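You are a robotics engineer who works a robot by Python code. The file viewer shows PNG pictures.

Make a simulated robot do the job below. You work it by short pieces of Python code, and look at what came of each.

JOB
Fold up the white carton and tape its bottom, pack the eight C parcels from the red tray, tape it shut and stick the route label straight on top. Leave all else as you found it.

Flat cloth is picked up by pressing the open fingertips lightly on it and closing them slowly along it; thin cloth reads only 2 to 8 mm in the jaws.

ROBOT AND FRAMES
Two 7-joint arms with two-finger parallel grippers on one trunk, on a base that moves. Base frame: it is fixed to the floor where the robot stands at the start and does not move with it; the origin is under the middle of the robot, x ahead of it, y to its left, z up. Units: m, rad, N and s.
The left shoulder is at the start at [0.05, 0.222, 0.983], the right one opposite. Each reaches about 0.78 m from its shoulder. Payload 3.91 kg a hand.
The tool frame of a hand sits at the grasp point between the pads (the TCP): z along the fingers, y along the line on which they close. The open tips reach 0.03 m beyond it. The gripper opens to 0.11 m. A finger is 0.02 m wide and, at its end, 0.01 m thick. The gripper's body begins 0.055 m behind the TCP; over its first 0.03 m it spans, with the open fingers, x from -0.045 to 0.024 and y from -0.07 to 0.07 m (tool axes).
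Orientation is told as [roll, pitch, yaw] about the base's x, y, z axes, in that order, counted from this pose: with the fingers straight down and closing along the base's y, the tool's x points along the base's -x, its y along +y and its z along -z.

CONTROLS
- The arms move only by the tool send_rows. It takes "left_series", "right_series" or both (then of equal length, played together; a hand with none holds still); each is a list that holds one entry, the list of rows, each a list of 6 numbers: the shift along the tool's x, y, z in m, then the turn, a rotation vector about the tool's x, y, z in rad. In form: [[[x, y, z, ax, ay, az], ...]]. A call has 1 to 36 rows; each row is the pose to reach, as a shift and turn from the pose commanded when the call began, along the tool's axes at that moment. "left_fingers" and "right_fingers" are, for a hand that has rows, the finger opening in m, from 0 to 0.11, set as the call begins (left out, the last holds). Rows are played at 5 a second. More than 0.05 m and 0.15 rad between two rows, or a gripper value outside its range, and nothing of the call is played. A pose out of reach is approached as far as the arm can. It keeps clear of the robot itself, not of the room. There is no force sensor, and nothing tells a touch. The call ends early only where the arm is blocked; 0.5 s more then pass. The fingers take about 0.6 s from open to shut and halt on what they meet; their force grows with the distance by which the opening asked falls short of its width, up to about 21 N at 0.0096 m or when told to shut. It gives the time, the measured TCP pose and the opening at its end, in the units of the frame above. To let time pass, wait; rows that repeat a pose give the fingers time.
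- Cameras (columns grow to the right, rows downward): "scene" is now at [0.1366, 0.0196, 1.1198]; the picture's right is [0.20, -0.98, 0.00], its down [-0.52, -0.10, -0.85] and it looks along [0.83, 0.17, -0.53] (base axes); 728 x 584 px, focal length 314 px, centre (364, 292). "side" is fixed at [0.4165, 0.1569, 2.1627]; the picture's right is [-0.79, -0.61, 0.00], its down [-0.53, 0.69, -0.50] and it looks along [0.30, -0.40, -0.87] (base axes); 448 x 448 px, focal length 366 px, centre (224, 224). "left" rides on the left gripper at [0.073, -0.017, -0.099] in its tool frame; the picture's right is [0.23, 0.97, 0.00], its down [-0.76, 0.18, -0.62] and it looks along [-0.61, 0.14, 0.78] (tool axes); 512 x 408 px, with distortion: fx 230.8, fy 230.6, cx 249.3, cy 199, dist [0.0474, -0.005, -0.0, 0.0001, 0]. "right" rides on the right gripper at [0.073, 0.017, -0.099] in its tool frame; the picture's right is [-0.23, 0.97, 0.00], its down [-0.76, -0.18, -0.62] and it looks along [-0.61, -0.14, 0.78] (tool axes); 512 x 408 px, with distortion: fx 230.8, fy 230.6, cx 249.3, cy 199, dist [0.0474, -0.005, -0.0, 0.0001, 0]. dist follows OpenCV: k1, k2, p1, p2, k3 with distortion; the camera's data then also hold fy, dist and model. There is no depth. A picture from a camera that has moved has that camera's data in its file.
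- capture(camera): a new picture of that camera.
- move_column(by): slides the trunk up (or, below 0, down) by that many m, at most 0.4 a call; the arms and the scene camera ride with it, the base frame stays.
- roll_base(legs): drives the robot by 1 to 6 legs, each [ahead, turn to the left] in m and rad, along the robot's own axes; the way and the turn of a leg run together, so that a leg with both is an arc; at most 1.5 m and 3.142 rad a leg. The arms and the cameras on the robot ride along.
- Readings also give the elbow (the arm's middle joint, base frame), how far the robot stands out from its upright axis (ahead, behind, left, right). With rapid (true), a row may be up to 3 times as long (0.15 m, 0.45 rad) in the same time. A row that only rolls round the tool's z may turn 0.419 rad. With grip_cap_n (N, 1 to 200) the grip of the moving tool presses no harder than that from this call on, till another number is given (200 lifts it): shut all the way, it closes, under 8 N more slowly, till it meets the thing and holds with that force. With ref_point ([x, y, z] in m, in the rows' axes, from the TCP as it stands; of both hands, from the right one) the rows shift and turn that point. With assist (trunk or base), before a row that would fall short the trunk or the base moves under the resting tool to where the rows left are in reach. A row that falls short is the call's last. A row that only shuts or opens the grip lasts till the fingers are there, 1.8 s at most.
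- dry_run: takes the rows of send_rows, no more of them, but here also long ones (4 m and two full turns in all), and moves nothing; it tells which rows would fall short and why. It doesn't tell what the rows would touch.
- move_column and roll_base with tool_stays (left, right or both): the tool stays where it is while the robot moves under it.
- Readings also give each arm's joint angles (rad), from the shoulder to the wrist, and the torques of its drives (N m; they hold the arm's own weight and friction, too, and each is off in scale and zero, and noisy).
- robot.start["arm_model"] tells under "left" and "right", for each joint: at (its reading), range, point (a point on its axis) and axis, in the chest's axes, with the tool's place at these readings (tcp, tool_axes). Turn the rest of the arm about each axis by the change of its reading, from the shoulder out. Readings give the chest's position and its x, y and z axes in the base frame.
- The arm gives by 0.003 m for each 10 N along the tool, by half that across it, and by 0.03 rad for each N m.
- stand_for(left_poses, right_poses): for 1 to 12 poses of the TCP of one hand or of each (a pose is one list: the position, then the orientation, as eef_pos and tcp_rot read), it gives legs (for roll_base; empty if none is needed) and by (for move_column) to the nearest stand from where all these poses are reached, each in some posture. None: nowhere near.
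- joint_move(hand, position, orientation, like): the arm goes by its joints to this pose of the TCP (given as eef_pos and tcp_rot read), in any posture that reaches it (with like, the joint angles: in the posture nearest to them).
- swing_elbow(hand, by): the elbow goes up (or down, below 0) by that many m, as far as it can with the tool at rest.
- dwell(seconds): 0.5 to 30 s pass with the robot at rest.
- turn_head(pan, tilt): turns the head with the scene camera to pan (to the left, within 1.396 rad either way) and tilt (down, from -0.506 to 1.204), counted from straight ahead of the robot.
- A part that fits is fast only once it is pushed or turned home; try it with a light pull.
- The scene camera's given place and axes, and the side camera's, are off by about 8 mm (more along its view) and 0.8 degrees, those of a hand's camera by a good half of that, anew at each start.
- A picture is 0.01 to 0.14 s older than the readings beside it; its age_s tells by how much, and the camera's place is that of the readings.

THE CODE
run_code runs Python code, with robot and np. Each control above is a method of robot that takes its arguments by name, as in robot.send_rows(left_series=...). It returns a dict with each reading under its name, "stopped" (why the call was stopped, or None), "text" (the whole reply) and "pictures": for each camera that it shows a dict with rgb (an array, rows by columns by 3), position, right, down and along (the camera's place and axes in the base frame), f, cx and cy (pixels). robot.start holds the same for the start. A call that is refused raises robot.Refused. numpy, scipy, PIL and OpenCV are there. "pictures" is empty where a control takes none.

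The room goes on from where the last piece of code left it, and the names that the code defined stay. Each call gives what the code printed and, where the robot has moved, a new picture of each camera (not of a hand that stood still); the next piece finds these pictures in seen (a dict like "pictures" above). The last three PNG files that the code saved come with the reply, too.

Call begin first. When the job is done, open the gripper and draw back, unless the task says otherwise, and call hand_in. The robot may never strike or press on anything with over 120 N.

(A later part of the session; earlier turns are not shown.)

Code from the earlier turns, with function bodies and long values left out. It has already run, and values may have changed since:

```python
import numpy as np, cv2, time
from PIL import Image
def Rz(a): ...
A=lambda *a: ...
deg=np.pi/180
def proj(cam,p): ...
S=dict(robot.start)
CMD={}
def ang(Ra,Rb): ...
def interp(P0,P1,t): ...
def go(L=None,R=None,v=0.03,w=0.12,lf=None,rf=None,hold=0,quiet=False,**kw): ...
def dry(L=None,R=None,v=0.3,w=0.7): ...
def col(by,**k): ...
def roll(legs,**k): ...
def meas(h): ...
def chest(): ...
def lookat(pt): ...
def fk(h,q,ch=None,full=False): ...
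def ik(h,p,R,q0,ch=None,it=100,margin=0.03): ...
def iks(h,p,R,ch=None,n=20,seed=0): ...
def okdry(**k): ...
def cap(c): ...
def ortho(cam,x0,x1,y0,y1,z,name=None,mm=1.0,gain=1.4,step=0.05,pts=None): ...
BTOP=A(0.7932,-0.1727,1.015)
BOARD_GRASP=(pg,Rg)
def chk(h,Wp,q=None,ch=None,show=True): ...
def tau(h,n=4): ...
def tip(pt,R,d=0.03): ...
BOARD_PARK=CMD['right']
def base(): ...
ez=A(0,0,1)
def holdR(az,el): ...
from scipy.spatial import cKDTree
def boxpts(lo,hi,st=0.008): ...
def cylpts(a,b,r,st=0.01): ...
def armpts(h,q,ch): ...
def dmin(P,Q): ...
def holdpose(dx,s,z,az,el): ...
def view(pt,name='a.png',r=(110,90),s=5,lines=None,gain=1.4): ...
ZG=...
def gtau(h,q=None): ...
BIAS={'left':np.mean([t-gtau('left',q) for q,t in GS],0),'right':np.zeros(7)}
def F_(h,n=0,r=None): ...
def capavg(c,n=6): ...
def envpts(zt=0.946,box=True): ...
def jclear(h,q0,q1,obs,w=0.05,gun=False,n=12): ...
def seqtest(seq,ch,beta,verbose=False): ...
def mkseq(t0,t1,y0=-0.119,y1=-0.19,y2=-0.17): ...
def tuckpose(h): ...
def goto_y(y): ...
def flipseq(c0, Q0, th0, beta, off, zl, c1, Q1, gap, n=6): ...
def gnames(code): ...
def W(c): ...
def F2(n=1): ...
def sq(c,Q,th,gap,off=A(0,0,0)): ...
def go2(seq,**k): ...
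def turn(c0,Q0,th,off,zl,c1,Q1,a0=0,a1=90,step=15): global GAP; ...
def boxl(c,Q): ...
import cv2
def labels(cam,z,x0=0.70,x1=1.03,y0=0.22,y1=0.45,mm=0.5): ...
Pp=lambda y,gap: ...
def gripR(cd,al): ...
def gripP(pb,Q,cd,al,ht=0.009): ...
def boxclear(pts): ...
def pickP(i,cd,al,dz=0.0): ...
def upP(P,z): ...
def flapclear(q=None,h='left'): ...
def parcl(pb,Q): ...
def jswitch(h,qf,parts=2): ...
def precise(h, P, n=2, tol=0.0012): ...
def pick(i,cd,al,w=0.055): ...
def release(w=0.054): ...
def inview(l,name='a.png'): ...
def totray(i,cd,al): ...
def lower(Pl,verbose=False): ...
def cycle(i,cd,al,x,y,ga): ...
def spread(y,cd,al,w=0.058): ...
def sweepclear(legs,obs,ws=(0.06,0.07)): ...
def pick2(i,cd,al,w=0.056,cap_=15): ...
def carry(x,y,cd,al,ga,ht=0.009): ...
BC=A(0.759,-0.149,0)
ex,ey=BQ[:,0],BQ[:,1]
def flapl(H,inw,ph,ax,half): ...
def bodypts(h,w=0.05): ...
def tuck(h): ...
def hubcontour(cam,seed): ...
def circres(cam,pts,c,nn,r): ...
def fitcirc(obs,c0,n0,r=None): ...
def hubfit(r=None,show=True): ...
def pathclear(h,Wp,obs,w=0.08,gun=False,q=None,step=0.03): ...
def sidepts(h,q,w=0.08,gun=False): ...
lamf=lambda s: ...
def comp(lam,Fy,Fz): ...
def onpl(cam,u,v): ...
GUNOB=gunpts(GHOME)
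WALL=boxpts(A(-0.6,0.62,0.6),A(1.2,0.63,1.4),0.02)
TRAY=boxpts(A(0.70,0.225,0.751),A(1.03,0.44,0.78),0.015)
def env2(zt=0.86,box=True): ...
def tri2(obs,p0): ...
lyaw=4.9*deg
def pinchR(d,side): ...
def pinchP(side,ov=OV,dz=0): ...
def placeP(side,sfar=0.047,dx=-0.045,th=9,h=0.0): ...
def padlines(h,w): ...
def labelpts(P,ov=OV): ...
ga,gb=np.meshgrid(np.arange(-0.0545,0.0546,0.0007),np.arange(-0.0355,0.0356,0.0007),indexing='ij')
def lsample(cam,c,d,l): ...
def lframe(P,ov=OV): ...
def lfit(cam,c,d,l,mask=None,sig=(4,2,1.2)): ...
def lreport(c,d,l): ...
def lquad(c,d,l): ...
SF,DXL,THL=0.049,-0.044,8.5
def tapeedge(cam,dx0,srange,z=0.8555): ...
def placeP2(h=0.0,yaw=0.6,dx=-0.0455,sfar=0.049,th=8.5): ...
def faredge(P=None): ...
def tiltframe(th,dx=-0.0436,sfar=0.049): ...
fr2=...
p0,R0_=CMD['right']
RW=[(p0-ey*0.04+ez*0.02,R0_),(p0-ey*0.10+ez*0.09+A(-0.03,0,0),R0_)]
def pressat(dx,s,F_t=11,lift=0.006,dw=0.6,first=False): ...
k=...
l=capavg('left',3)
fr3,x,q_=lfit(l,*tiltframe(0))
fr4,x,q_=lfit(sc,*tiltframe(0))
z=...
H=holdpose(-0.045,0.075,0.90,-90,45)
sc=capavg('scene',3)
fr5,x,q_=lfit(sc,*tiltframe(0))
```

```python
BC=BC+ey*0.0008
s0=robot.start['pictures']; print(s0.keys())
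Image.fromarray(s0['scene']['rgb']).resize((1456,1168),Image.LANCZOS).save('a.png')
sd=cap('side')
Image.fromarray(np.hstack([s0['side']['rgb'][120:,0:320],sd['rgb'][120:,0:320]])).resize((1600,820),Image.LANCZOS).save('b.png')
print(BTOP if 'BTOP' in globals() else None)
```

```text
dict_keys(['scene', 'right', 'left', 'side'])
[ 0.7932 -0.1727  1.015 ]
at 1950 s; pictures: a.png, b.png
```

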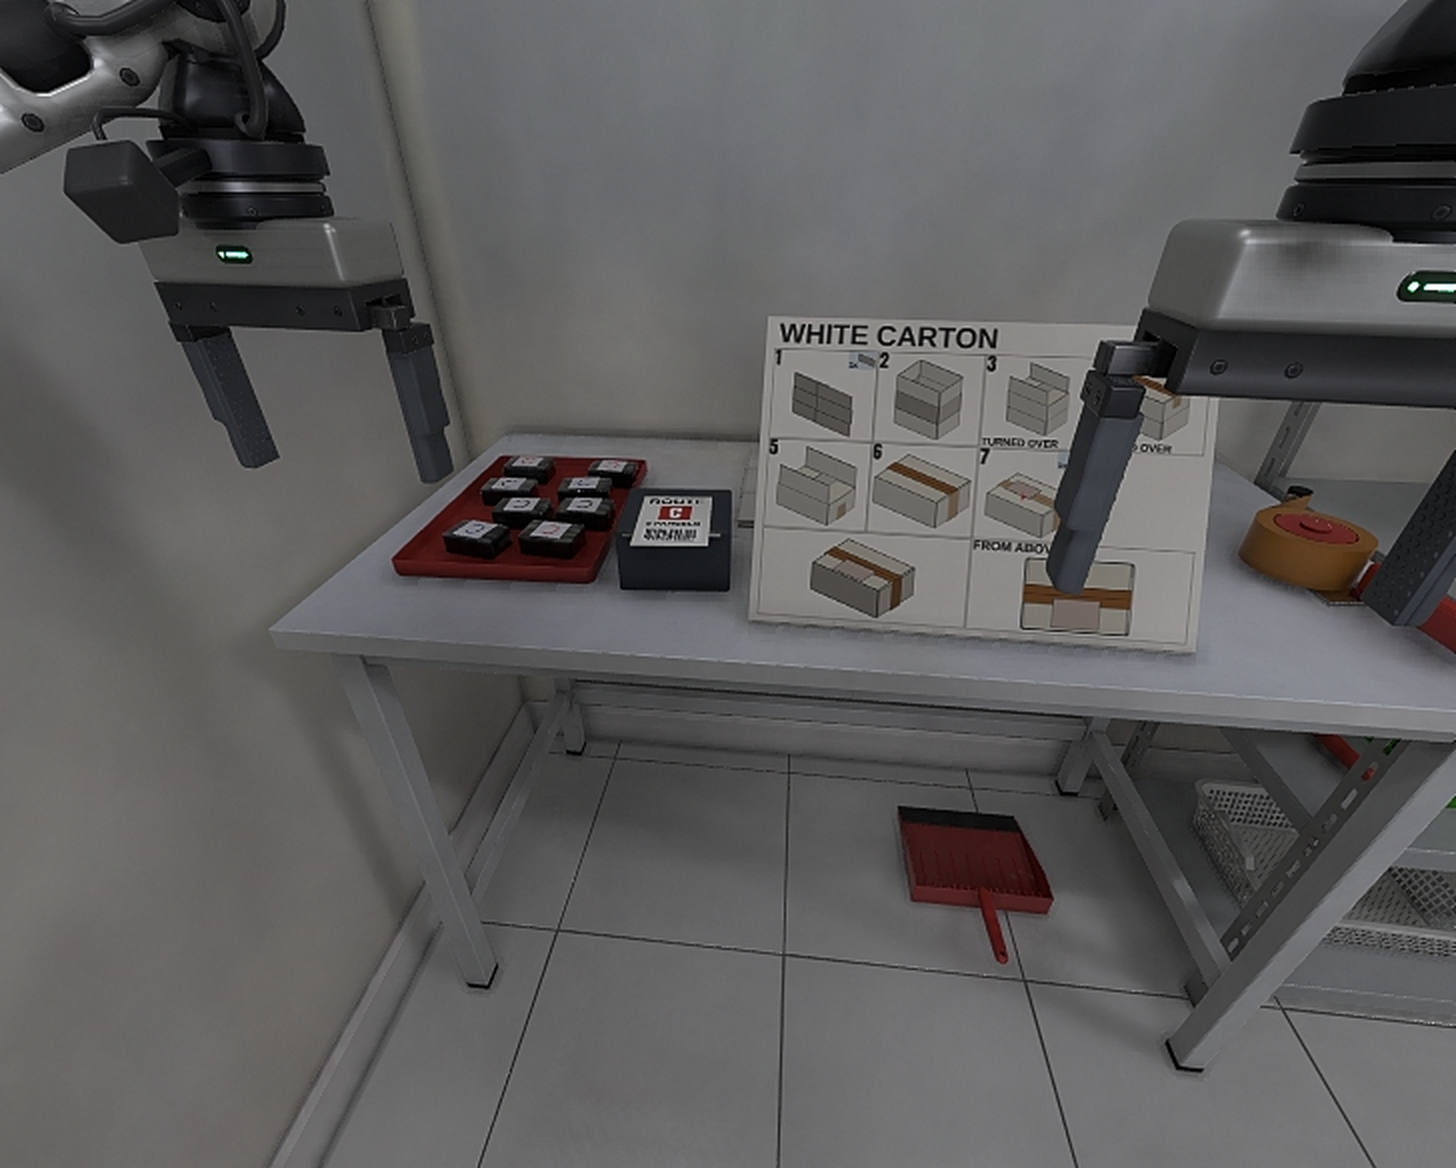

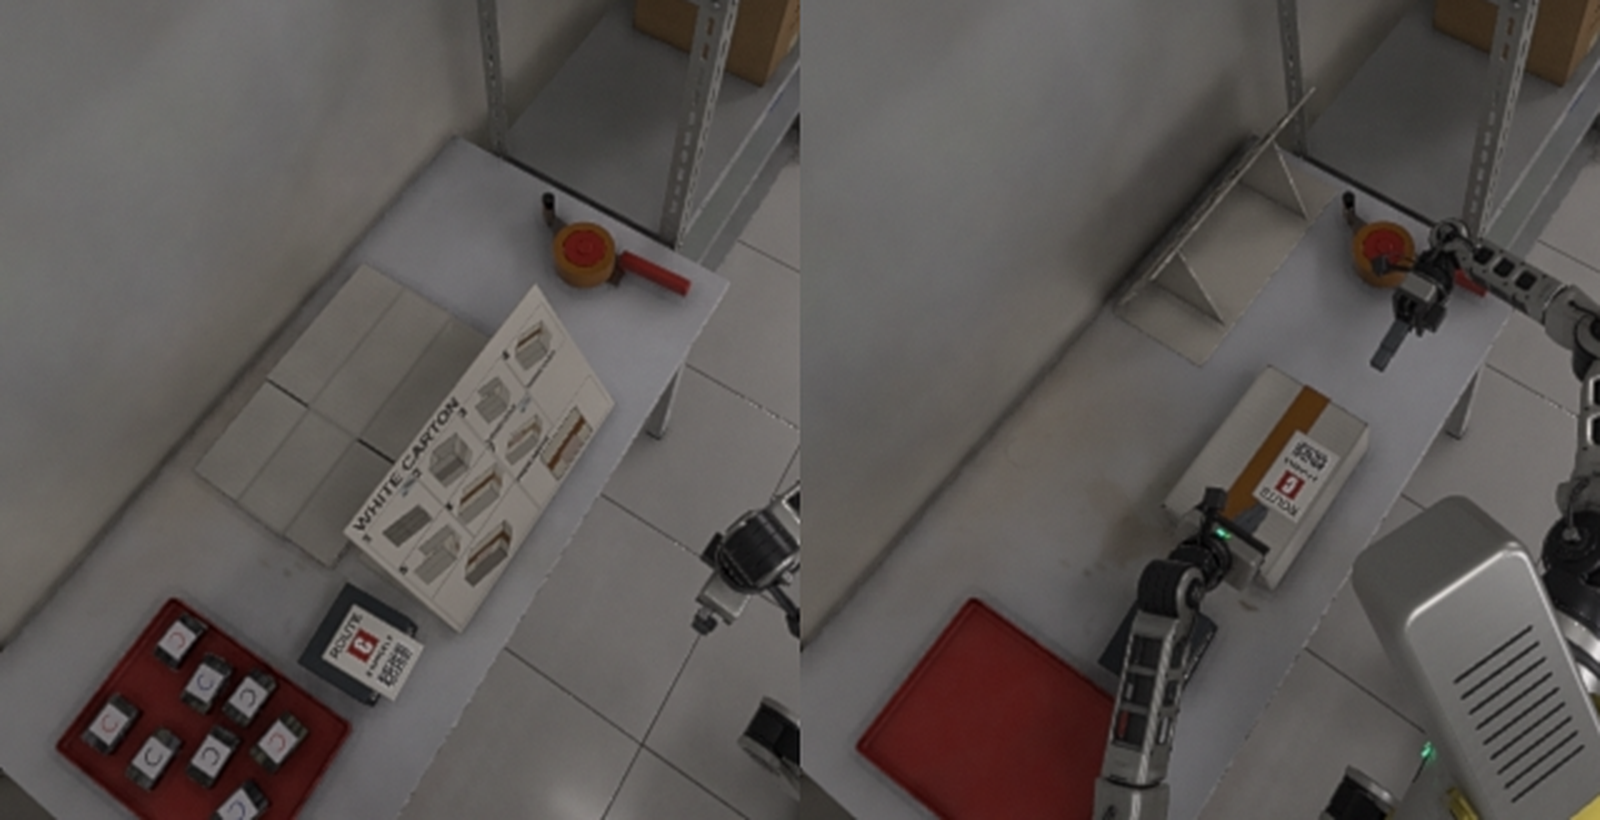

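```python
BC0=BC.copy()
def dragP(c,side,az,el,up=True,z=0.855):
    R=holdR(az*deg,el*deg)
    pt=c+ex*-0.045+ey*side*0.098+ez*z
    if up: return tip(pt+R[:,0]*0.01,R)
    R=R@Rz(np.pi); return tip(pt-R[:,0]*0.01,R)
CP=[A(0.759,-0.148,0),A(0.80,-0.10,0),A(0.87,-0.088,0),A(0.93,-0.07,0),A(1.01,-0.02,0)]
c0,Rc=chest(); ch=(A(0.395,c0[1],1.2),Rc); print(S['left_joint angles'],S['right_joint angles'])
for h,side,opts in (('left',1,[(-60,45,True),(-45,45,True)]),('right',-1,[(30,50,True),(0,60,False),(20,65,False),(0,50,True)])):
    for az,el,u_ in opts:
        P=dragP(CP[0],side,az,el,u_); sols=iks(h,*P,ch,10); q0=np.array(S[h+'_joint angles'])
        if not sols: print(h,az,el,u_,'none'); continue
        s=min(sols,key=lambda s:np.abs(s-q0).sum()); q=s; good=True
        for c in CP[1:]:
            q,ok=ik(h,*dragP(c,side,az,el,u_),q,ch); good&=ok
        print(h,az,el,u_,s.round(2),good,q.round(2))
# carton corners against dispenser and parked board along the slide
DISP=A(0.75,0.13,0)+boxpts(A(-0.06,-0.062,0.76),A(0.06,0.062,0.76),0.004)@Rz(lyaw).T; FOOT=boxpts(A(0.962,-0.66,0.76),A(1.16,-0.237,0.76),0.004)
for a,b in zip(CP[:-1],CP[1:]):
    print([ (dmin(a+(b-a)*t_+boxpts(A(-0.093,-0.134,0.76),A(0.093,0.134,0.76),0.006),DISP),dmin(a+(b-a)*t_+boxpts(A(-0.093,-0.134,0.76),A(0.093,0.134,0.76),0.006),FOOT)) for t_ in (0.33,0.66,1)])
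sc=cap('scene'); ortho(sc,0.58,1.2,-0.5,0.3,0.752,'a.png',mm=0.7,gain=1.3,step=0.05,pts=np.array([[0.962,-0.237],[0.75+0.065,0.073],[0.695,0.063]]));
```

```text
[1.065, 0.302, -1.196, 1.588, -1.712, 1.056, -0.49] [0.827, 1.215, -1.052, 1.047, -0.319, 1.744, -0.316]
left -60 45 True [ 0.27  0.31 -1.04  2.12 -2.83  1.19  0.14] True [ 0.75  0.41 -0.83  1.34 -1.99  0.96 -0.54]
left -45 45 True [ 0.89  0.35 -1.71  2.14  0.13 -1.24 -2.  ] True [ 1.32  0.55 -1.82  1.48  1.02 -0.43 -2.66]
right 30 50 True [ 0.48  1.64 -1.33  2.36  0.23 -0.39 -2.15] True [ 0.89  0.73 -1.17  1.59  0.86 -0.83 -2.8 ]
right 0 60 False [ 0.33  1.42 -1.03  2.47 -2.76  1.08 -1.84] True [ 0.85  0.5  -1.01  1.53 -2.58  1.32 -2.3 ]
right 20 65 False [ 0.7   1.51 -1.34  2.39 -2.43  0.86 -2.34] True [ 1.05  0.59 -1.25  1.45 -2.2   1.14 -2.65]
right 0 50 True none
[(0.061, 0.096), (0.045, 0.083), (0.03, 0.069)]
[(0.028, 0.046), (0.026, 0.025), (0.024, 0.015)]
[(0.02, 0.021), (0.016, 0.027), (0.024, 0.033)]
[(0.048, 0.05), (0.075, 0.066), (0.102, 0.083)]
at 1950 s; pictures: a.png
```

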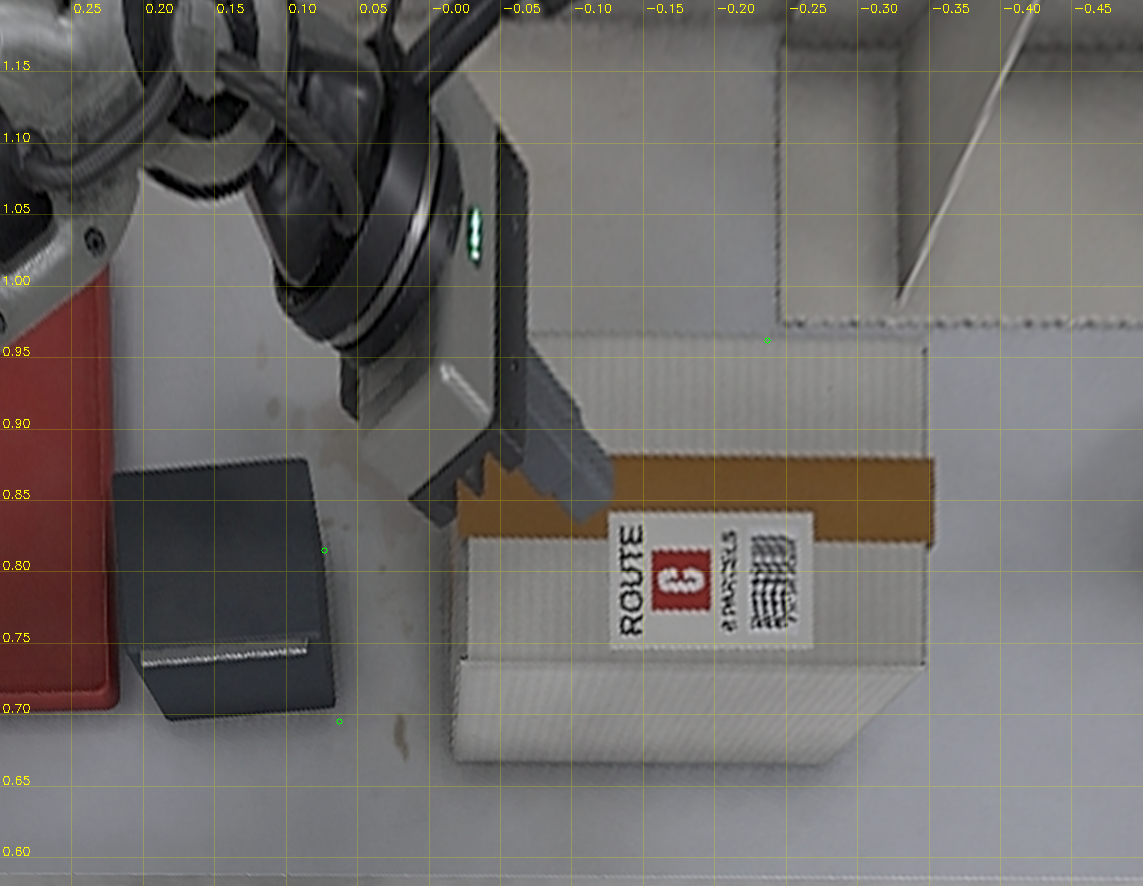

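```python
def drag2(c,z=0.855,az=70): return (dragP(c,1,-az,45,True,z),dragP(c,-1,az,45,True,z))
PLu,PRu=drag2(CP[0],0.93)
q=pathclear('left',[PLu],env2(),w=0.0)
RW=[(A(0.70,-0.33,0.98),interp(CMD['right'],PRu,0.5)[1]),PRu]
q=pathclear('right',RW,np.vstack([env2(),sidepts('left',q,0.0)]),w=0.0)
if okdry(L=PLu) and okdry(R=RW):
    go(L=PLu,v=0.02); go(R=RW,v=0.015,w=0.09,rf=0.0)
    col(1.2-chest()[0][2])
    b=base(); print(sweepclear([[0.395-b[0],0]],env2(),(0.0,0.0))); roll([[0.395-b[0],0]]); print(base())
    seq=[drag2(CP[0],0.95)]+[drag2(c) for c in CP]
    OBS=np.vstack([envpts(box=False),GUNOB,WALL,TRAY])
    pathclear('left',[s[0] for s in seq],OBS,w=0.0); pathclear('right',[s[1] for s in seq],OBS,w=0.0)
    print(okdry(L=[s[0] for s in seq],R=[s[1] for s in seq]))
lookat(A(0.87,-0.09,0.8))
```

```text
True [ 0.71  -0.036  0.958] [ 1.09  0.41 -1.21  1.87 -2.05  1.05  0.12] clear 0.056
True [ 0.7  -0.33  0.98] [ 0.93  1.28 -0.99  1.31 -0.68  1.55 -0.75] clear 0.094
True [ 0.708 -0.259  0.958] [ 0.88  1.37 -0.98  1.8  -1.06  1.03 -1.04] clear 0.07
L p=[ 0.7104 -0.0364  0.9582] z=[ 0.24 -0.66 -0.71] y=[-0.94 -0.34 -0.  ] w=0.0000 err=[ 0.6  0.  -0.1] 0.002 q=[ 1.08  0.4  -1.2   1.87 -2.05  1.06  0.11] el=[0.58 0.35 1.02]
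R p=[ 0.7097 -0.2587  0.9566] z=[ 0.24  0.67 -0.71] y=[ 0.94 -0.34 -0.  ] w=0.0000 err=[ 1.2  0.3 -1.7] 0.003 q=[ 0.88  1.36 -0.98  1.79 -1.06  1.03 -1.04] el=[ 0.39 -0.48  1.11]
chest [0.2711, 0.0588, 1.1994] [-0.442, 0.041]
([0.087], array([0.395, 0.031, 0.002]))
base [0.3931, 0.0666, 0.082] [0.48, 0.293, 0.384, 0.572]
[ 0.3974  0.0321 -0.0053]
True [ 0.71  -0.036  0.978] [ 0.89  0.45 -1.3   2.26 -2.41  1.18  0.43] clear 0.155
True [ 0.71  -0.036  0.883] [ 0.72  0.48 -1.41  2.09 -2.59  0.94  0.35] clear 0.063
True [0.751 0.012 0.883] [ 0.8   0.64 -1.4   2.06 -2.39  0.81  0.2 ] clear 0.057
True [0.821 0.024 0.883] [ 0.94  0.61 -1.41  1.83 -2.1   0.71 -0.04] clear 0.052
True [0.881 0.042 0.883] [ 1.02  0.58 -1.41  1.6  -1.81  0.68 -0.32] clear 0.053
True [0.961 0.092 0.883] [ 1.06  0.51 -1.31  1.22 -1.45  0.78 -0.8 ] clear 0.074
True [ 0.708 -0.259  0.978] [ 0.73  1.78 -1.17  2.18 -0.84  0.7  -1.31] clear 0.114
True [ 0.708 -0.259  0.883] [ 0.63  1.6  -1.33  2.02 -0.84  0.54 -1.52] clear 0.104
True [ 0.749 -0.211  0.883] [ 0.7   1.41 -1.29  2.01 -1.16  0.55 -1.13] clear 0.104
True [ 0.819 -0.199  0.883] [ 0.8   1.21 -1.25  1.78 -1.21  0.69 -1.06] clear 0.087
True [ 0.879 -0.181  0.883] [ 0.9   1.01 -1.24  1.56 -1.23  0.79 -1.05] clear 0.031
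True [ 0.959 -0.131  0.883] [ 1.02  0.7  -1.24  1.2  -1.26  0.88 -1.07] clear 0.002
True
at 1959 s; pictures: scene, right, left, side
```

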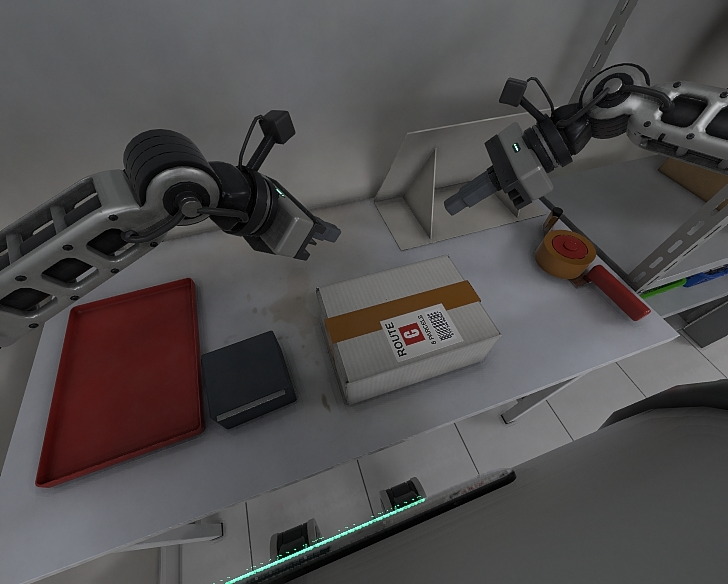

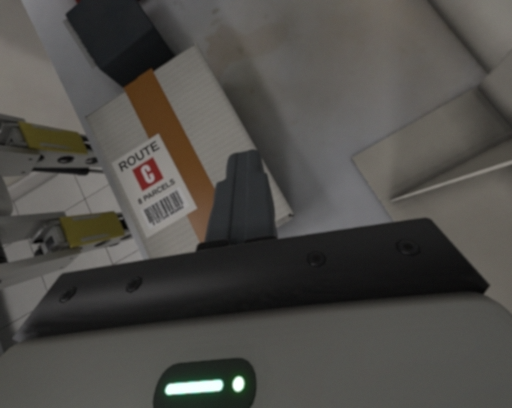

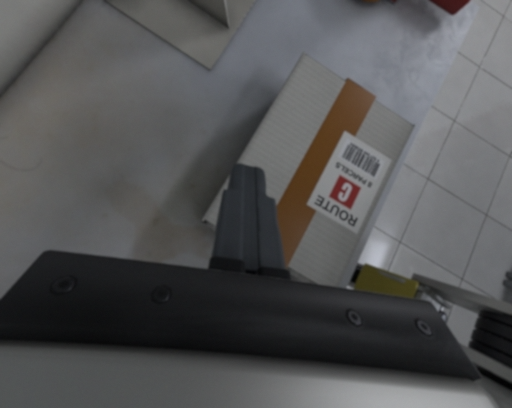

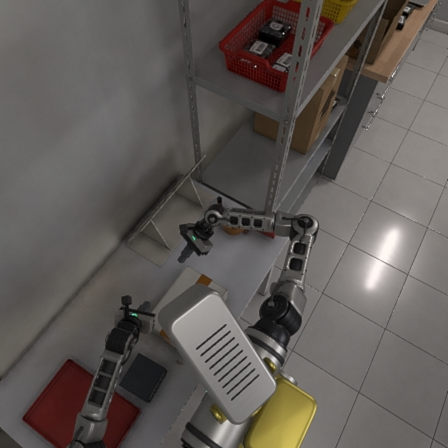

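```python
pg,Rg=BOARD_GRASP; pgm=pg+A(0,0,0.0035)
def boardlocal():
    L=[]; yaw=np.arctan2(-Rg[0,0],Rg[1,0])
    for y in np.linspace(-0.212,0.212,30):
        for t_ in np.linspace(0,1,20): L.append([0.640+(0.7932-0.640)*t_,y,0.751+0.264*t_])
        for x in np.linspace(0.64,0.84,14): L.append([x,y,0.751])
    for y in (-0.128,0.128):
        for t_ in np.linspace(0,1,16): L.append([0.835+(0.775-0.835)*t_,y,0.751+0.232*t_])
    L=np.array(L); L[:,0]-=pgm[0]; L[:,2]-=pgm[2]; return (L@Rz(yaw).T)@Rg
BL=boardlocal()
def boardpts(P): return P[0]+BL@P[1].T
PARKB=boardpts(BOARD_PARK)
STATIC=np.vstack([cylpts([0.69,-0.70,0.5],[0.69,-0.70,1.7],0.025,0.02),boxpts(A(0.70,-0.72,0.75),A(1.2,-0.70,1.5),0.02),boxpts(A(0.69,0.06,0.751),A(0.81,0.19,0.828),0.01),GUNOB,WALL,TRAY,boxpts(A(1.195,-0.7,0.75),A(1.2,0.6,1.5),0.02)])
CP=[A(0.759,-0.148,0),A(0.785,-0.118,0),A(0.81,-0.098,0),A(0.87,-0.087,0),A(0.92,-0.068,0),A(0.965,-0.01,0),A(1.01,0.02,0)]
seq=[drag2(CP[0],0.95)]+[drag2(c) for c in CP]
pathclear('right',[s[1] for s in seq],np.vstack([STATIC,PARKB]),w=0.0)
sc=cap('scene'); im=sc['rgb'].copy()
for u,v in proj(sc,PARKB[::3]): cv2.circle(im,(int(u),int(v)),0,(0,255,255),-1)
Image.fromarray(im[80:300,340:620]).resize((1120,880),Image.LANCZOS).save('b.png')
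if okdry(L=[s[0] for s in seq],R=[s[1] for s in seq]):
    go2([drag2(CP[0],0.94),drag2(CP[0],0.87)],v=0.018,quiet=True)
    for z in (0.857,0.853,0.851,0.8495):
        go2(drag2(CP[0],z),v=0.004,quiet=True); FF=F2(); print(z,FF)
        if min(-FF[0][2],-FF[1][2])>6: break
    ZD=z
    go2(drag2(CP[1],ZD),v=0.004,quiet=True); print(F2())
def cartonnow(guess):
    sc=capavg('scene',2); fr,x,q_=lfit(sc,guess+ex*-0.0447+ey*-0.0086+ez*0.856,ey,-ex,sig=(8,4,2)); 
    c=fr[0]-fr[2]*0.0447+fr[1]*0.0086; print('carton',c[:2].round(4),'yaw',round(np.arctan2(-fr[1][0],fr[1][1])/deg,2),q_); return c,sc
c,sc=cartonnow(CP[1])
```

```text
True [ 0.708 -0.259  0.978] [ 0.73  1.78 -1.17  2.18 -0.83  0.7  -1.32] clear 0.164
True [ 0.708 -0.259  0.883] [ 0.63  1.6  -1.33  2.02 -0.84  0.54 -1.52] clear 0.217
True [ 0.734 -0.229  0.883] [ 0.66  1.48 -1.29  2.02 -1.05  0.54 -1.27] clear 0.228
True [ 0.759 -0.209  0.883] [ 0.71  1.38 -1.28  1.98 -1.18  0.57 -1.11] clear 0.206
True [ 0.819 -0.198  0.883] [ 0.8   1.21 -1.25  1.79 -1.21  0.69 -1.06] clear 0.153
True [ 0.869 -0.179  0.883] [ 0.88  1.04 -1.24  1.61 -1.25  0.77 -1.03] clear 0.109
True [ 0.914 -0.121  0.883] [ 0.97  0.82 -1.28  1.46 -1.34  0.78 -0.92] clear 0.076
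True [ 0.959 -0.091  0.883] [ 1.03  0.64 -1.27  1.23 -1.33  0.83 -0.96] clear 0.063
0.857 (array([-0.4,  0.7,  0.5]), array([-0.5, -0.6,  1. ]))
0.853 (array([ 0. , -0.9, -3.6]), array([-0.2,  0. , -1.6]))
0.851 (array([-0.5, -0.6, -6.5]), array([ 0.4,  0.4, -6.2]))
(array([ 1.9, -0.6, -6.4]), array([ 2.6,  5.1, -7.2]))
carton [ 0.7803 -0.121 ] yaw 0.96 0.943
at 1969 s; pictures: scene, right, left, side, b.png
```

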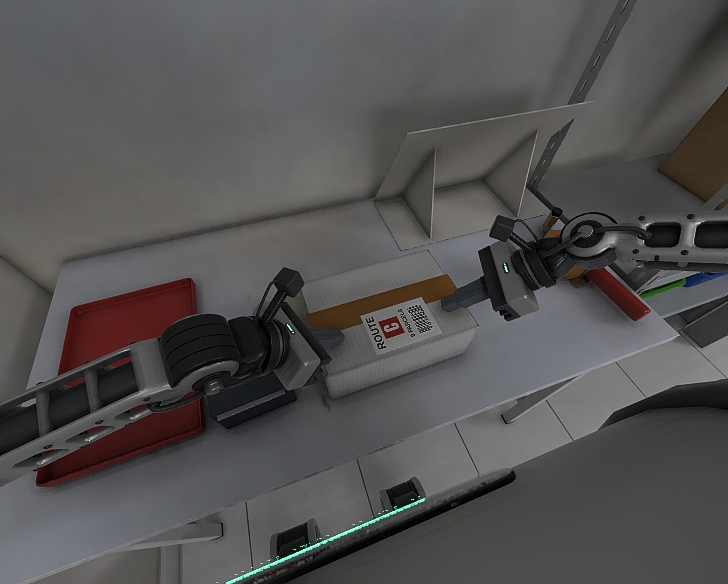

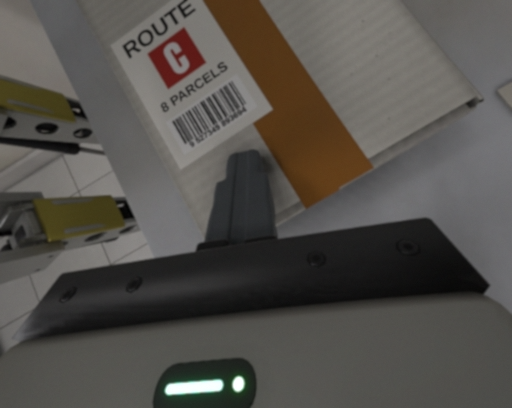

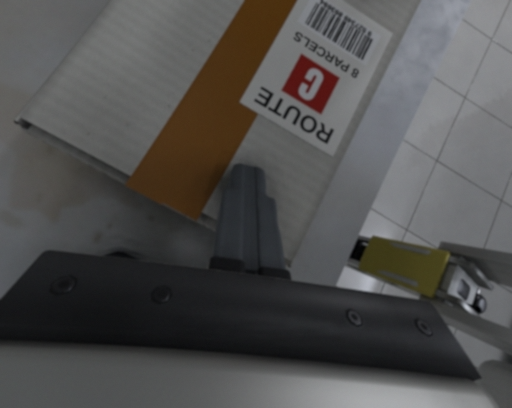

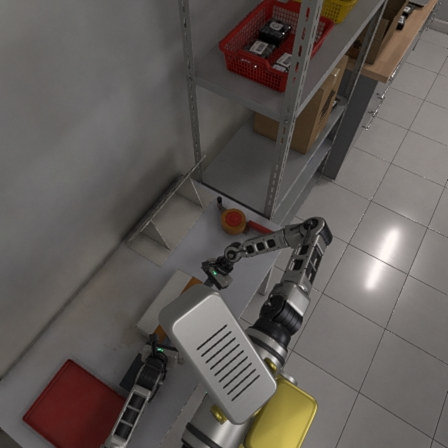

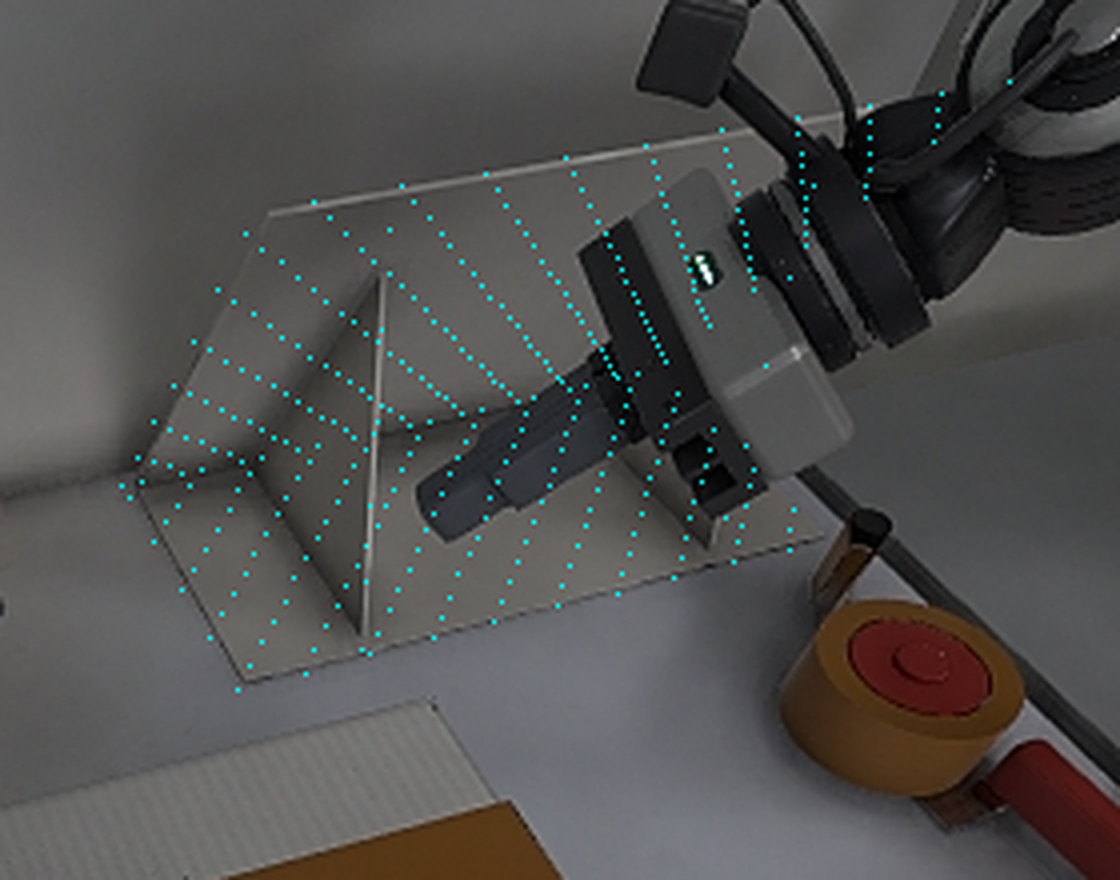

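```python
lag=CP[1]-c*A(1,1,0)
for tgt in CP[2:]:
    go2(drag2(tgt+lag,ZD-0.0005),v=0.006,quiet=True); FF=F2(); print(tgt,FF)
    c,sc=cartonnow(tgt); e=tgt-c*A(1,1,0)
    if np.linalg.norm(e)>0.008 or min(-FF[0][2],-FF[1][2])<3 or max(np.abs(FF[0]).max(),np.abs(FF[1]).max())>14: print('check',e); break
    lag=lag+0.7*e
CNOW=c*A(1,1,0)
```

```text
[ 0.81  -0.098  0.   ] (array([ 2.9, -0.5, -6.2]), array([ 2.4,  4.3, -7.7]))
carton [ 0.8103 -0.098 ] yaw 1.13 0.943
[ 0.87  -0.087  0.   ] (array([ 3.2, -0.3, -6.1]), array([ 2.6,  1.6, -5.8]))
carton [ 0.8692 -0.0863] yaw 1.08 0.945
[ 0.92  -0.068  0.   ] (array([ 3.5, -0.8, -7.7]), array([ 2.1,  2.5, -4.9]))
carton [ 0.9206 -0.0692] yaw 0.6 0.956
[ 0.965 -0.01   0.   ] (array([ 0.6,  1. , -5.3]), array([ 1.3,  2.5, -5.1]))
carton [ 0.9602 -0.0138] yaw 2.55 0.958
[1.01 0.02 0.  ] (array([ 2.4,  0.2, -5.3]), array([ 2.7,  1.9, -5.1]))
carton [1.0079 0.0191] yaw 2.66 0.956
at 1983 s; pictures: scene, right, left, side
```

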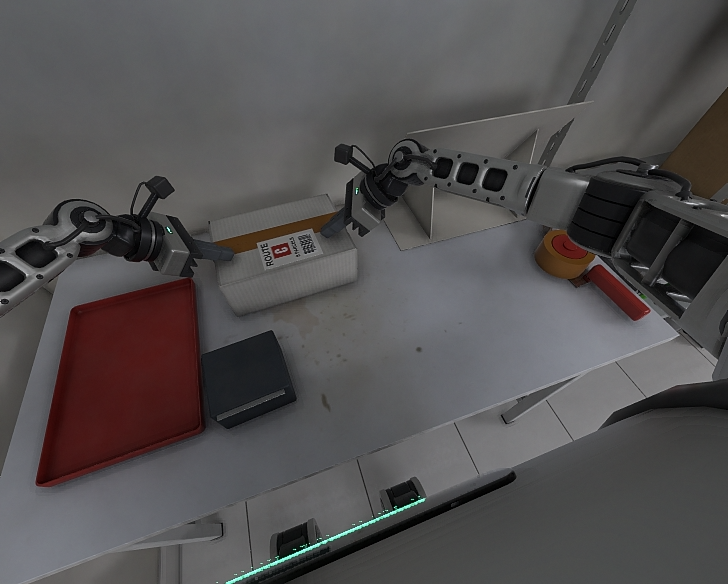

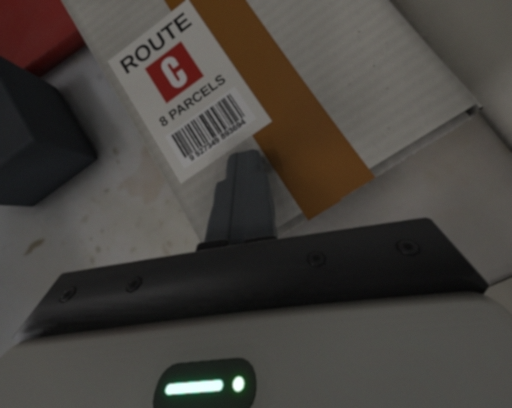

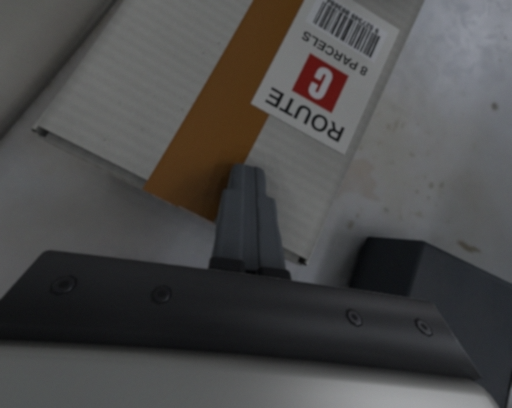

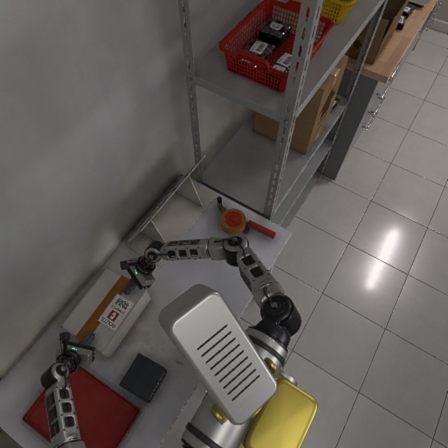

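```python
tgt=CP[-1]
go2(drag2(tgt+lag*0.3,0.862),v=0.004,quiet=True); go2(drag2(tgt,0.93),v=0.015,quiet=True)
c,sc=cartonnow(tgt); CNOW=c*A(1,1,0)
CART=CNOW+boxpts(A(-0.094,-0.134,0.751),A(0.094,0.134,0.857),0.01)@Rz(2.6*deg).T
TABLE=boxpts(A(0.585,-0.686,0.75),A(1.185,0.512,0.751),0.02)
PL=(A(0.78,0.30,0.99),holdR(-45*deg,45*deg)); PR=(A(0.84,-0.20,1.08),CMD['right'][1])
ql=pathclear('left',[PL],np.vstack([STATIC,CART]),w=0.0); qr=pathclear('right',[PR],np.vstack([STATIC,CART,PARKB]),w=0.0)
if okdry(L=PL,R=PR): go(L=PL,R=PR,v=0.02); col(1.235-chest()[0][2])
pk,Rk=BOARD_PARK; PREK=(pk-Rk[:,2]*0.07,Rk)
RW=[(A(0.87,-0.32,1.13),interp(CMD['right'],PREK,0.5)[1]),(PREK[0]+A(-0.02,0,0.03),Rk),PREK]
q=pathclear('right',RW,np.vstack([STATIC,CART,PARKB]),w=0.045); print(dry(R=RW))
def carrycheck(Wp,q,obs):
    cur=fk('right',q,None)[:2]; t=cKDTree(obs)
    for P in Wp:
        n=max(1,int(np.linalg.norm(P[0]-cur[0])/0.02),int(ang(P[1],cur[1])/0.1)); good=True; d=[]; da=[]; xm=9
        for j in range(n):
            p,R=interp(cur,P,(j+1)/n); q,ok=ik('right',p,R,q,None); good&=ok; B_=boardpts((p,R)); d.append(t.query(B_)[0].min()); xm=min(xm,B_[:,0].min())
            da.append(dmin(armpts('right',q,None),B_))
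        cur=P; print(good,np.round(P[0],3),np.round(q,2),'board clear',round(min(d),3),'own arm',min(da),'xmin',round(xm,2))
    return q
q=chk('right',[BOARD_PARK],q)
ZC=1.13
CW=[(pk+A(-0.004,0,0.02),Rk),(A(0.98,-0.43,1.10),Rk),(A(0.93,-0.38,ZC),Rz(-0.85*np.pi)@Rg),(A(0.88,-0.29,ZC),Rz(-np.pi/2)@Rg),(A(0.84,-0.23,ZC),Rz(-0.3)@Rg),(A(pg[0],pg[1]-0.01,1.11),Rg),(pg+A(0,0,0.02),Rg)]
q=carrycheck(CW,q,np.vstack([STATIC,CART,bodypts('left',0)]))
```

```text
carton [1.0078 0.0191] yaw 2.66 0.953
True [0.78 0.3  0.99] [ 0.93  1.61 -1.24  2.27 -1.61  0.54 -0.19] clear 0.029
True [ 0.84 -0.2   1.08] [ 1.26  1.28 -1.15  1.89 -1.12  1.09 -0.73] clear 0.052
STOPPED: stopped in row 13 (left hand): the arm was blocked; the commanded pose is now the measured one
!! off ['left', 'right']
time_s: 1988.7
left_eef_pos: [0.7824, 0.3383, 0.9844]
left_tcp_rot: [-0.007, 0.786, 2.368]
left_width: 0.0
left_joint angles: [0.935, 1.438, -1.204, 2.173, -1.649, 0.621, -0.197]
left_joint torques: [7.23, 4.54, 5.84, 0.16, 0.11, -0.5, -0.12]
left_elbow: [0.4471, 0.5943, 1.1735]
right_eef_pos: [0.873, -0.1083, 1.0588]
right_tcp_rot: [-0.002, 0.788, -1.834]
right_width: 0.0
right_joint angles: [1.248, 1.19, -1.196, 1.833, -1.178, 1.042, -0.721]
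right_joint torques: [10.17, 2.42, 6.16, 0.64, 0.38, -0.4, 0.01]
right_elbow: [0.6079, -0.4077, 1.1664]
left joints allow a turn about the tool's z of: 
L p=[0.8089 0.2688 0.9844] z=[ 0.47 -0.53 -0.71] y=[-0.76 -0.66 -0.  ] w=0.0000 err=[ 28.9 -31.2  -5.6] 0.071 q=[ 0.94  1.44 -1.2   2.17 -1.65  0.62 -0.2 ] el=[0.5  0.55 1.17]
R p=[ 0.8602 -0.184   1.0588] z=[ 0.24  0.67 -0.71] y=[ 0.94 -0.34 -0.  ] w=0.0000 err=[ 20.2  16.  -21.2] 0.003 q=[ 1.25  1.19 -1.2   1.83 -1.18  1.04 -0.72] el=[ 0.57 -0.46  1.17]
STOPPED: the arm was blocked; the commanded pose is now the measured one
chest [0.3929, 0.0664, 1.2027] [-0.444, 0.038]
True [ 0.87 -0.32  1.13] [ 1.35  1.51 -1.15  1.9  -1.36  0.95  0.57] clear 0.125
True [ 0.973 -0.452  1.086] [ 1.46  1.11 -1.21  1.19 -1.75  1.27  1.63] clear 0.058
True [ 0.993 -0.452  1.056] [ 1.42  1.04 -1.23  1.08 -1.75  1.19  1.59] clear 0.029
every row is in reach
True [ 1.028 -0.452  0.995] [ 1.34  0.87 -1.24  0.81 -1.73  1.06  1.47] [ 0.65 -0.41  1.16]
True [ 1.024 -0.452  1.015] [ 1.38  0.9  -1.24  0.86 -1.74  1.1   1.49] board clear 0.026 own arm 0.13 xmin 0.97
True [ 0.98 -0.43  1.1 ] [ 1.5   1.07 -1.23  1.21 -1.77  1.3   1.69] board clear 0.011 own arm 0.126 xmin 0.92
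True [ 0.93 -0.38  1.13] [ 1.5   1.19 -1.16  1.43 -1.54  1.4   1.35] board clear 0.03 own arm 0.124 xmin 0.79
True [ 0.88 -0.29  1.13] [ 1.49  1.04 -1.12  1.35 -1.2   1.74  0.43] board clear 0.028 own arm 0.084 xmin 0.67
True [ 0.84 -0.23  1.13] [ 1.9   0.74 -1.82  1.26 -0.93  1.98 -0.66] board clear 0.028 own arm 0.021 xmin 0.6
True [ 0.782 -0.182  1.11 ] [ 1.9   0.75 -1.79  1.6  -0.93  1.91 -0.66] board clear 0.022 own arm 0.094 xmin 0.63
True [ 0.782 -0.172  1.012] [ 1.72  0.73 -1.87  1.63 -1.07  1.71 -0.7 ] board clear 0.019 own arm 0.105 xmin 0.64
at 1990 s; pictures: scene, right, left, side
```

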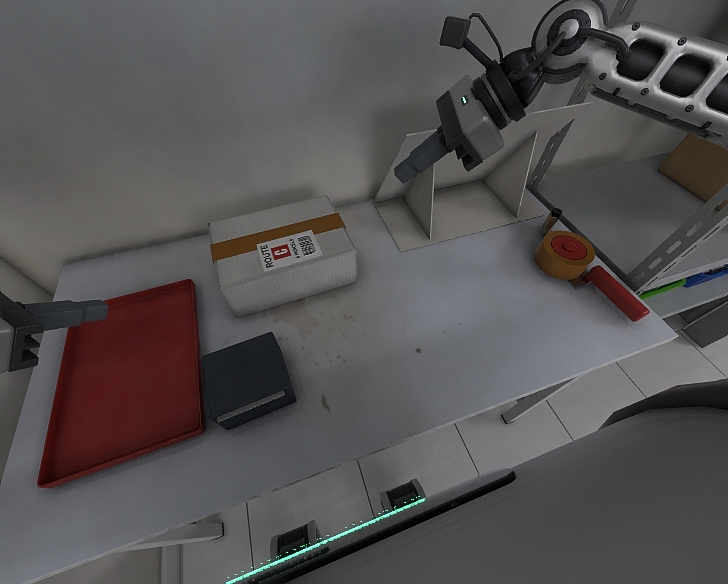

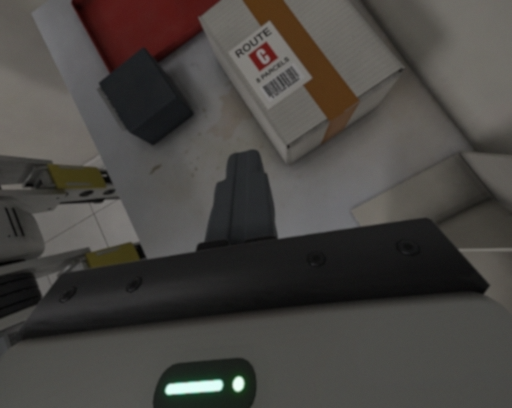

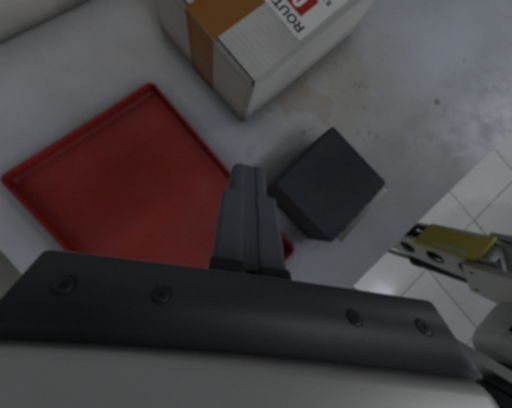

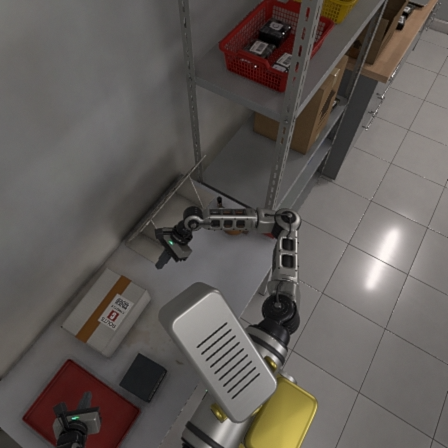

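```python
t1=tau('left',2); res=(t1-gtau('left')-BIAS['left'])/(1+ZG['left'][32:39]); print('residual torques',res.round(2), F2())
pts=fk('left',np.array(S['left_joint angles']),None,True)[2]; print(np.round(pts,3))
lookat(pts[3]); sc=cap('scene'); Image.fromarray(sc['rgb']).resize((1456,1168),Image.LANCZOS).save('a.png')
for P in [(A(0.86,0.20,0.98),holdR(-55*deg,45*deg)),(A(0.84,0.22,0.98),holdR(-45*deg,45*deg))]:
    chk('left',[P])
```

```text
residual torques [-0.36 -0.09  0.14  0.09  0.04  0.01  0.01] (array([-0.7,  0.1,  0.6]), array([-0.2,  0.1,  0. ]))
[[0.448 0.19  1.203]
 [0.448 0.254 1.203]
 [0.457 0.343 1.196]
 [0.499 0.547 1.176]
 [0.579 0.5   1.156]
 [0.721 0.369 1.123]
 [0.746 0.339 1.085]]
True [0.86 0.2  0.98] [ 1.    1.11 -1.19  2.   -1.73  0.76 -0.17] [0.58 0.51 1.13]
True [0.84 0.22 0.98] [ 0.96  1.22 -1.21  2.14 -1.97  0.72  0.17] [0.55 0.53 1.14]
at 1993 s; pictures: scene, side, a.png
```

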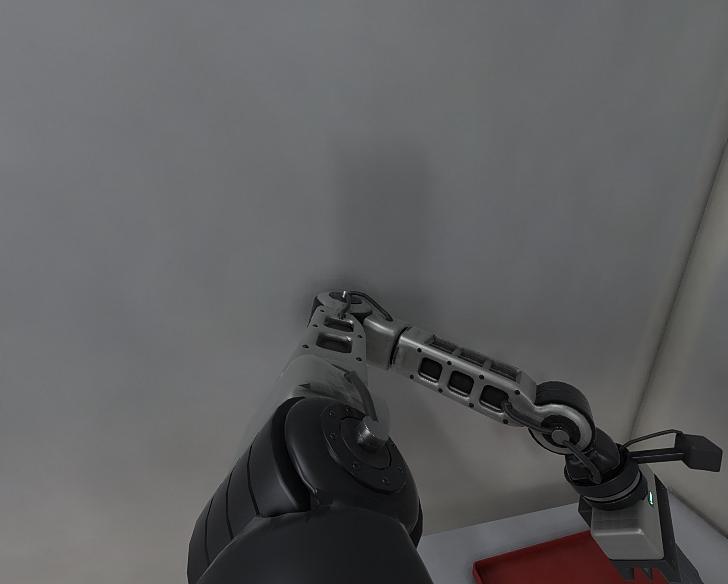

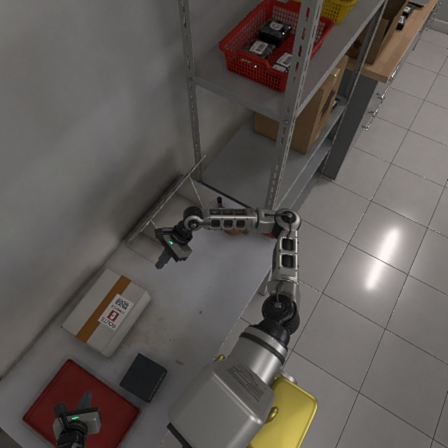

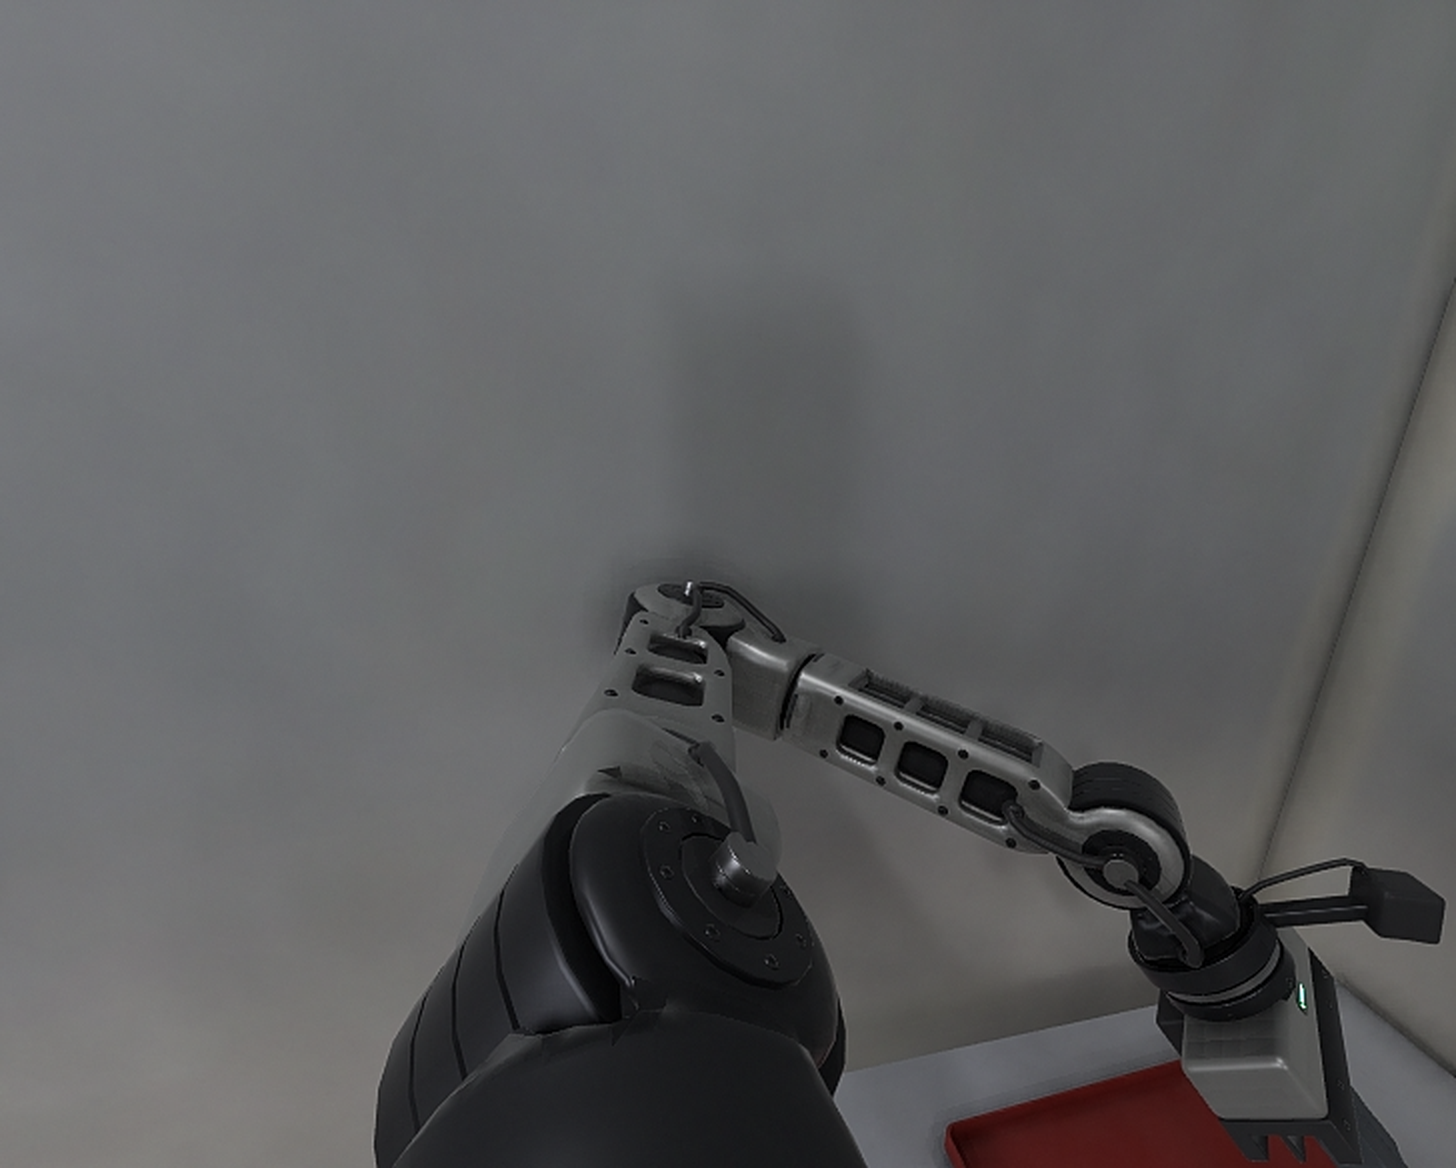

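```python
R_=CMD['left'][1]
go(L=(A(0.84,0.235,0.985),R_),v=0.006); print(fk('left',np.array(S['left_joint angles']),None,True)[2][3])
go(L=(A(0.87,0.15,1.0),R_),v=0.012); print(fk('left',np.array(S['left_joint angles']),None,True)[2][3])
lookat(A(0.87,-0.09,0.8))
print(S['left_joint angles'])
WALL=boxpts(A(-0.6,0.585,0.6),A(1.2,0.59,1.5),0.02)
STATIC=np.vstack([STATIC,WALL])
q0=np.array(S['left_joint angles']); obs=np.vstack([STATIC,CART,TABLE,bodypts('right',0)])
for P in [(A(0.80,0.28,0.99),holdR(-20*deg,40*deg)),(A(0.80,0.30,0.97),holdR(0,37*deg)),(A(0.82,0.25,1.0),holdR(-45*deg,40*deg))]:
    for s in iks('left',*P,None,12):
        el=fk('left',s,None,True)[2][3]
        if el[1]<0.46 and s[5]>0: print(P[0],s.round(2),el.round(2),min(jclear('left',q0,s,obs,w=0.0)))
```

```text
L p=[0.8404 0.2365 0.9841] z=[ 0.46 -0.53 -0.71] y=[-0.76 -0.65 -0.  ] w=0.0000 err=[ 0.4  1.5 -0.9] 0.003 q=[ 0.96  1.26 -1.19  2.1  -1.79  0.7  -0.06] el=[0.54 0.53 1.15]
[0.543  0.5335 1.146 ]
L p=[0.8705 0.1507 0.9978] z=[ 0.46 -0.53 -0.71] y=[-0.76 -0.65 -0.  ] w=0.0000 err=[ 0.5  0.7 -2.2] 0.003 q=[ 1.04  0.95 -1.18  2.03 -2.01  0.88  0.2 ] el=[0.62 0.49 1.12]
[0.6154 0.4866 1.1136]
[1.04, 0.949, -1.18, 2.035, -2.011, 0.881, 0.204]
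[0.8  0.28 0.99] [-0.02  0.11  0.29  2.42 -2.59  1.62 -0.32] [0.46 0.3  0.91] 0.066
[0.8  0.28 0.99] [-0.11  0.56  0.12  2.42 -2.46  1.34  0.07] [0.44 0.42 0.95] 0.066
[0.82 0.25 1.  ] [ 0.15  0.26  0.25  2.22 -2.22  1.7  -0.52] [0.51 0.34 0.92] 0.066
at 1999 s; pictures: scene, left, side
```

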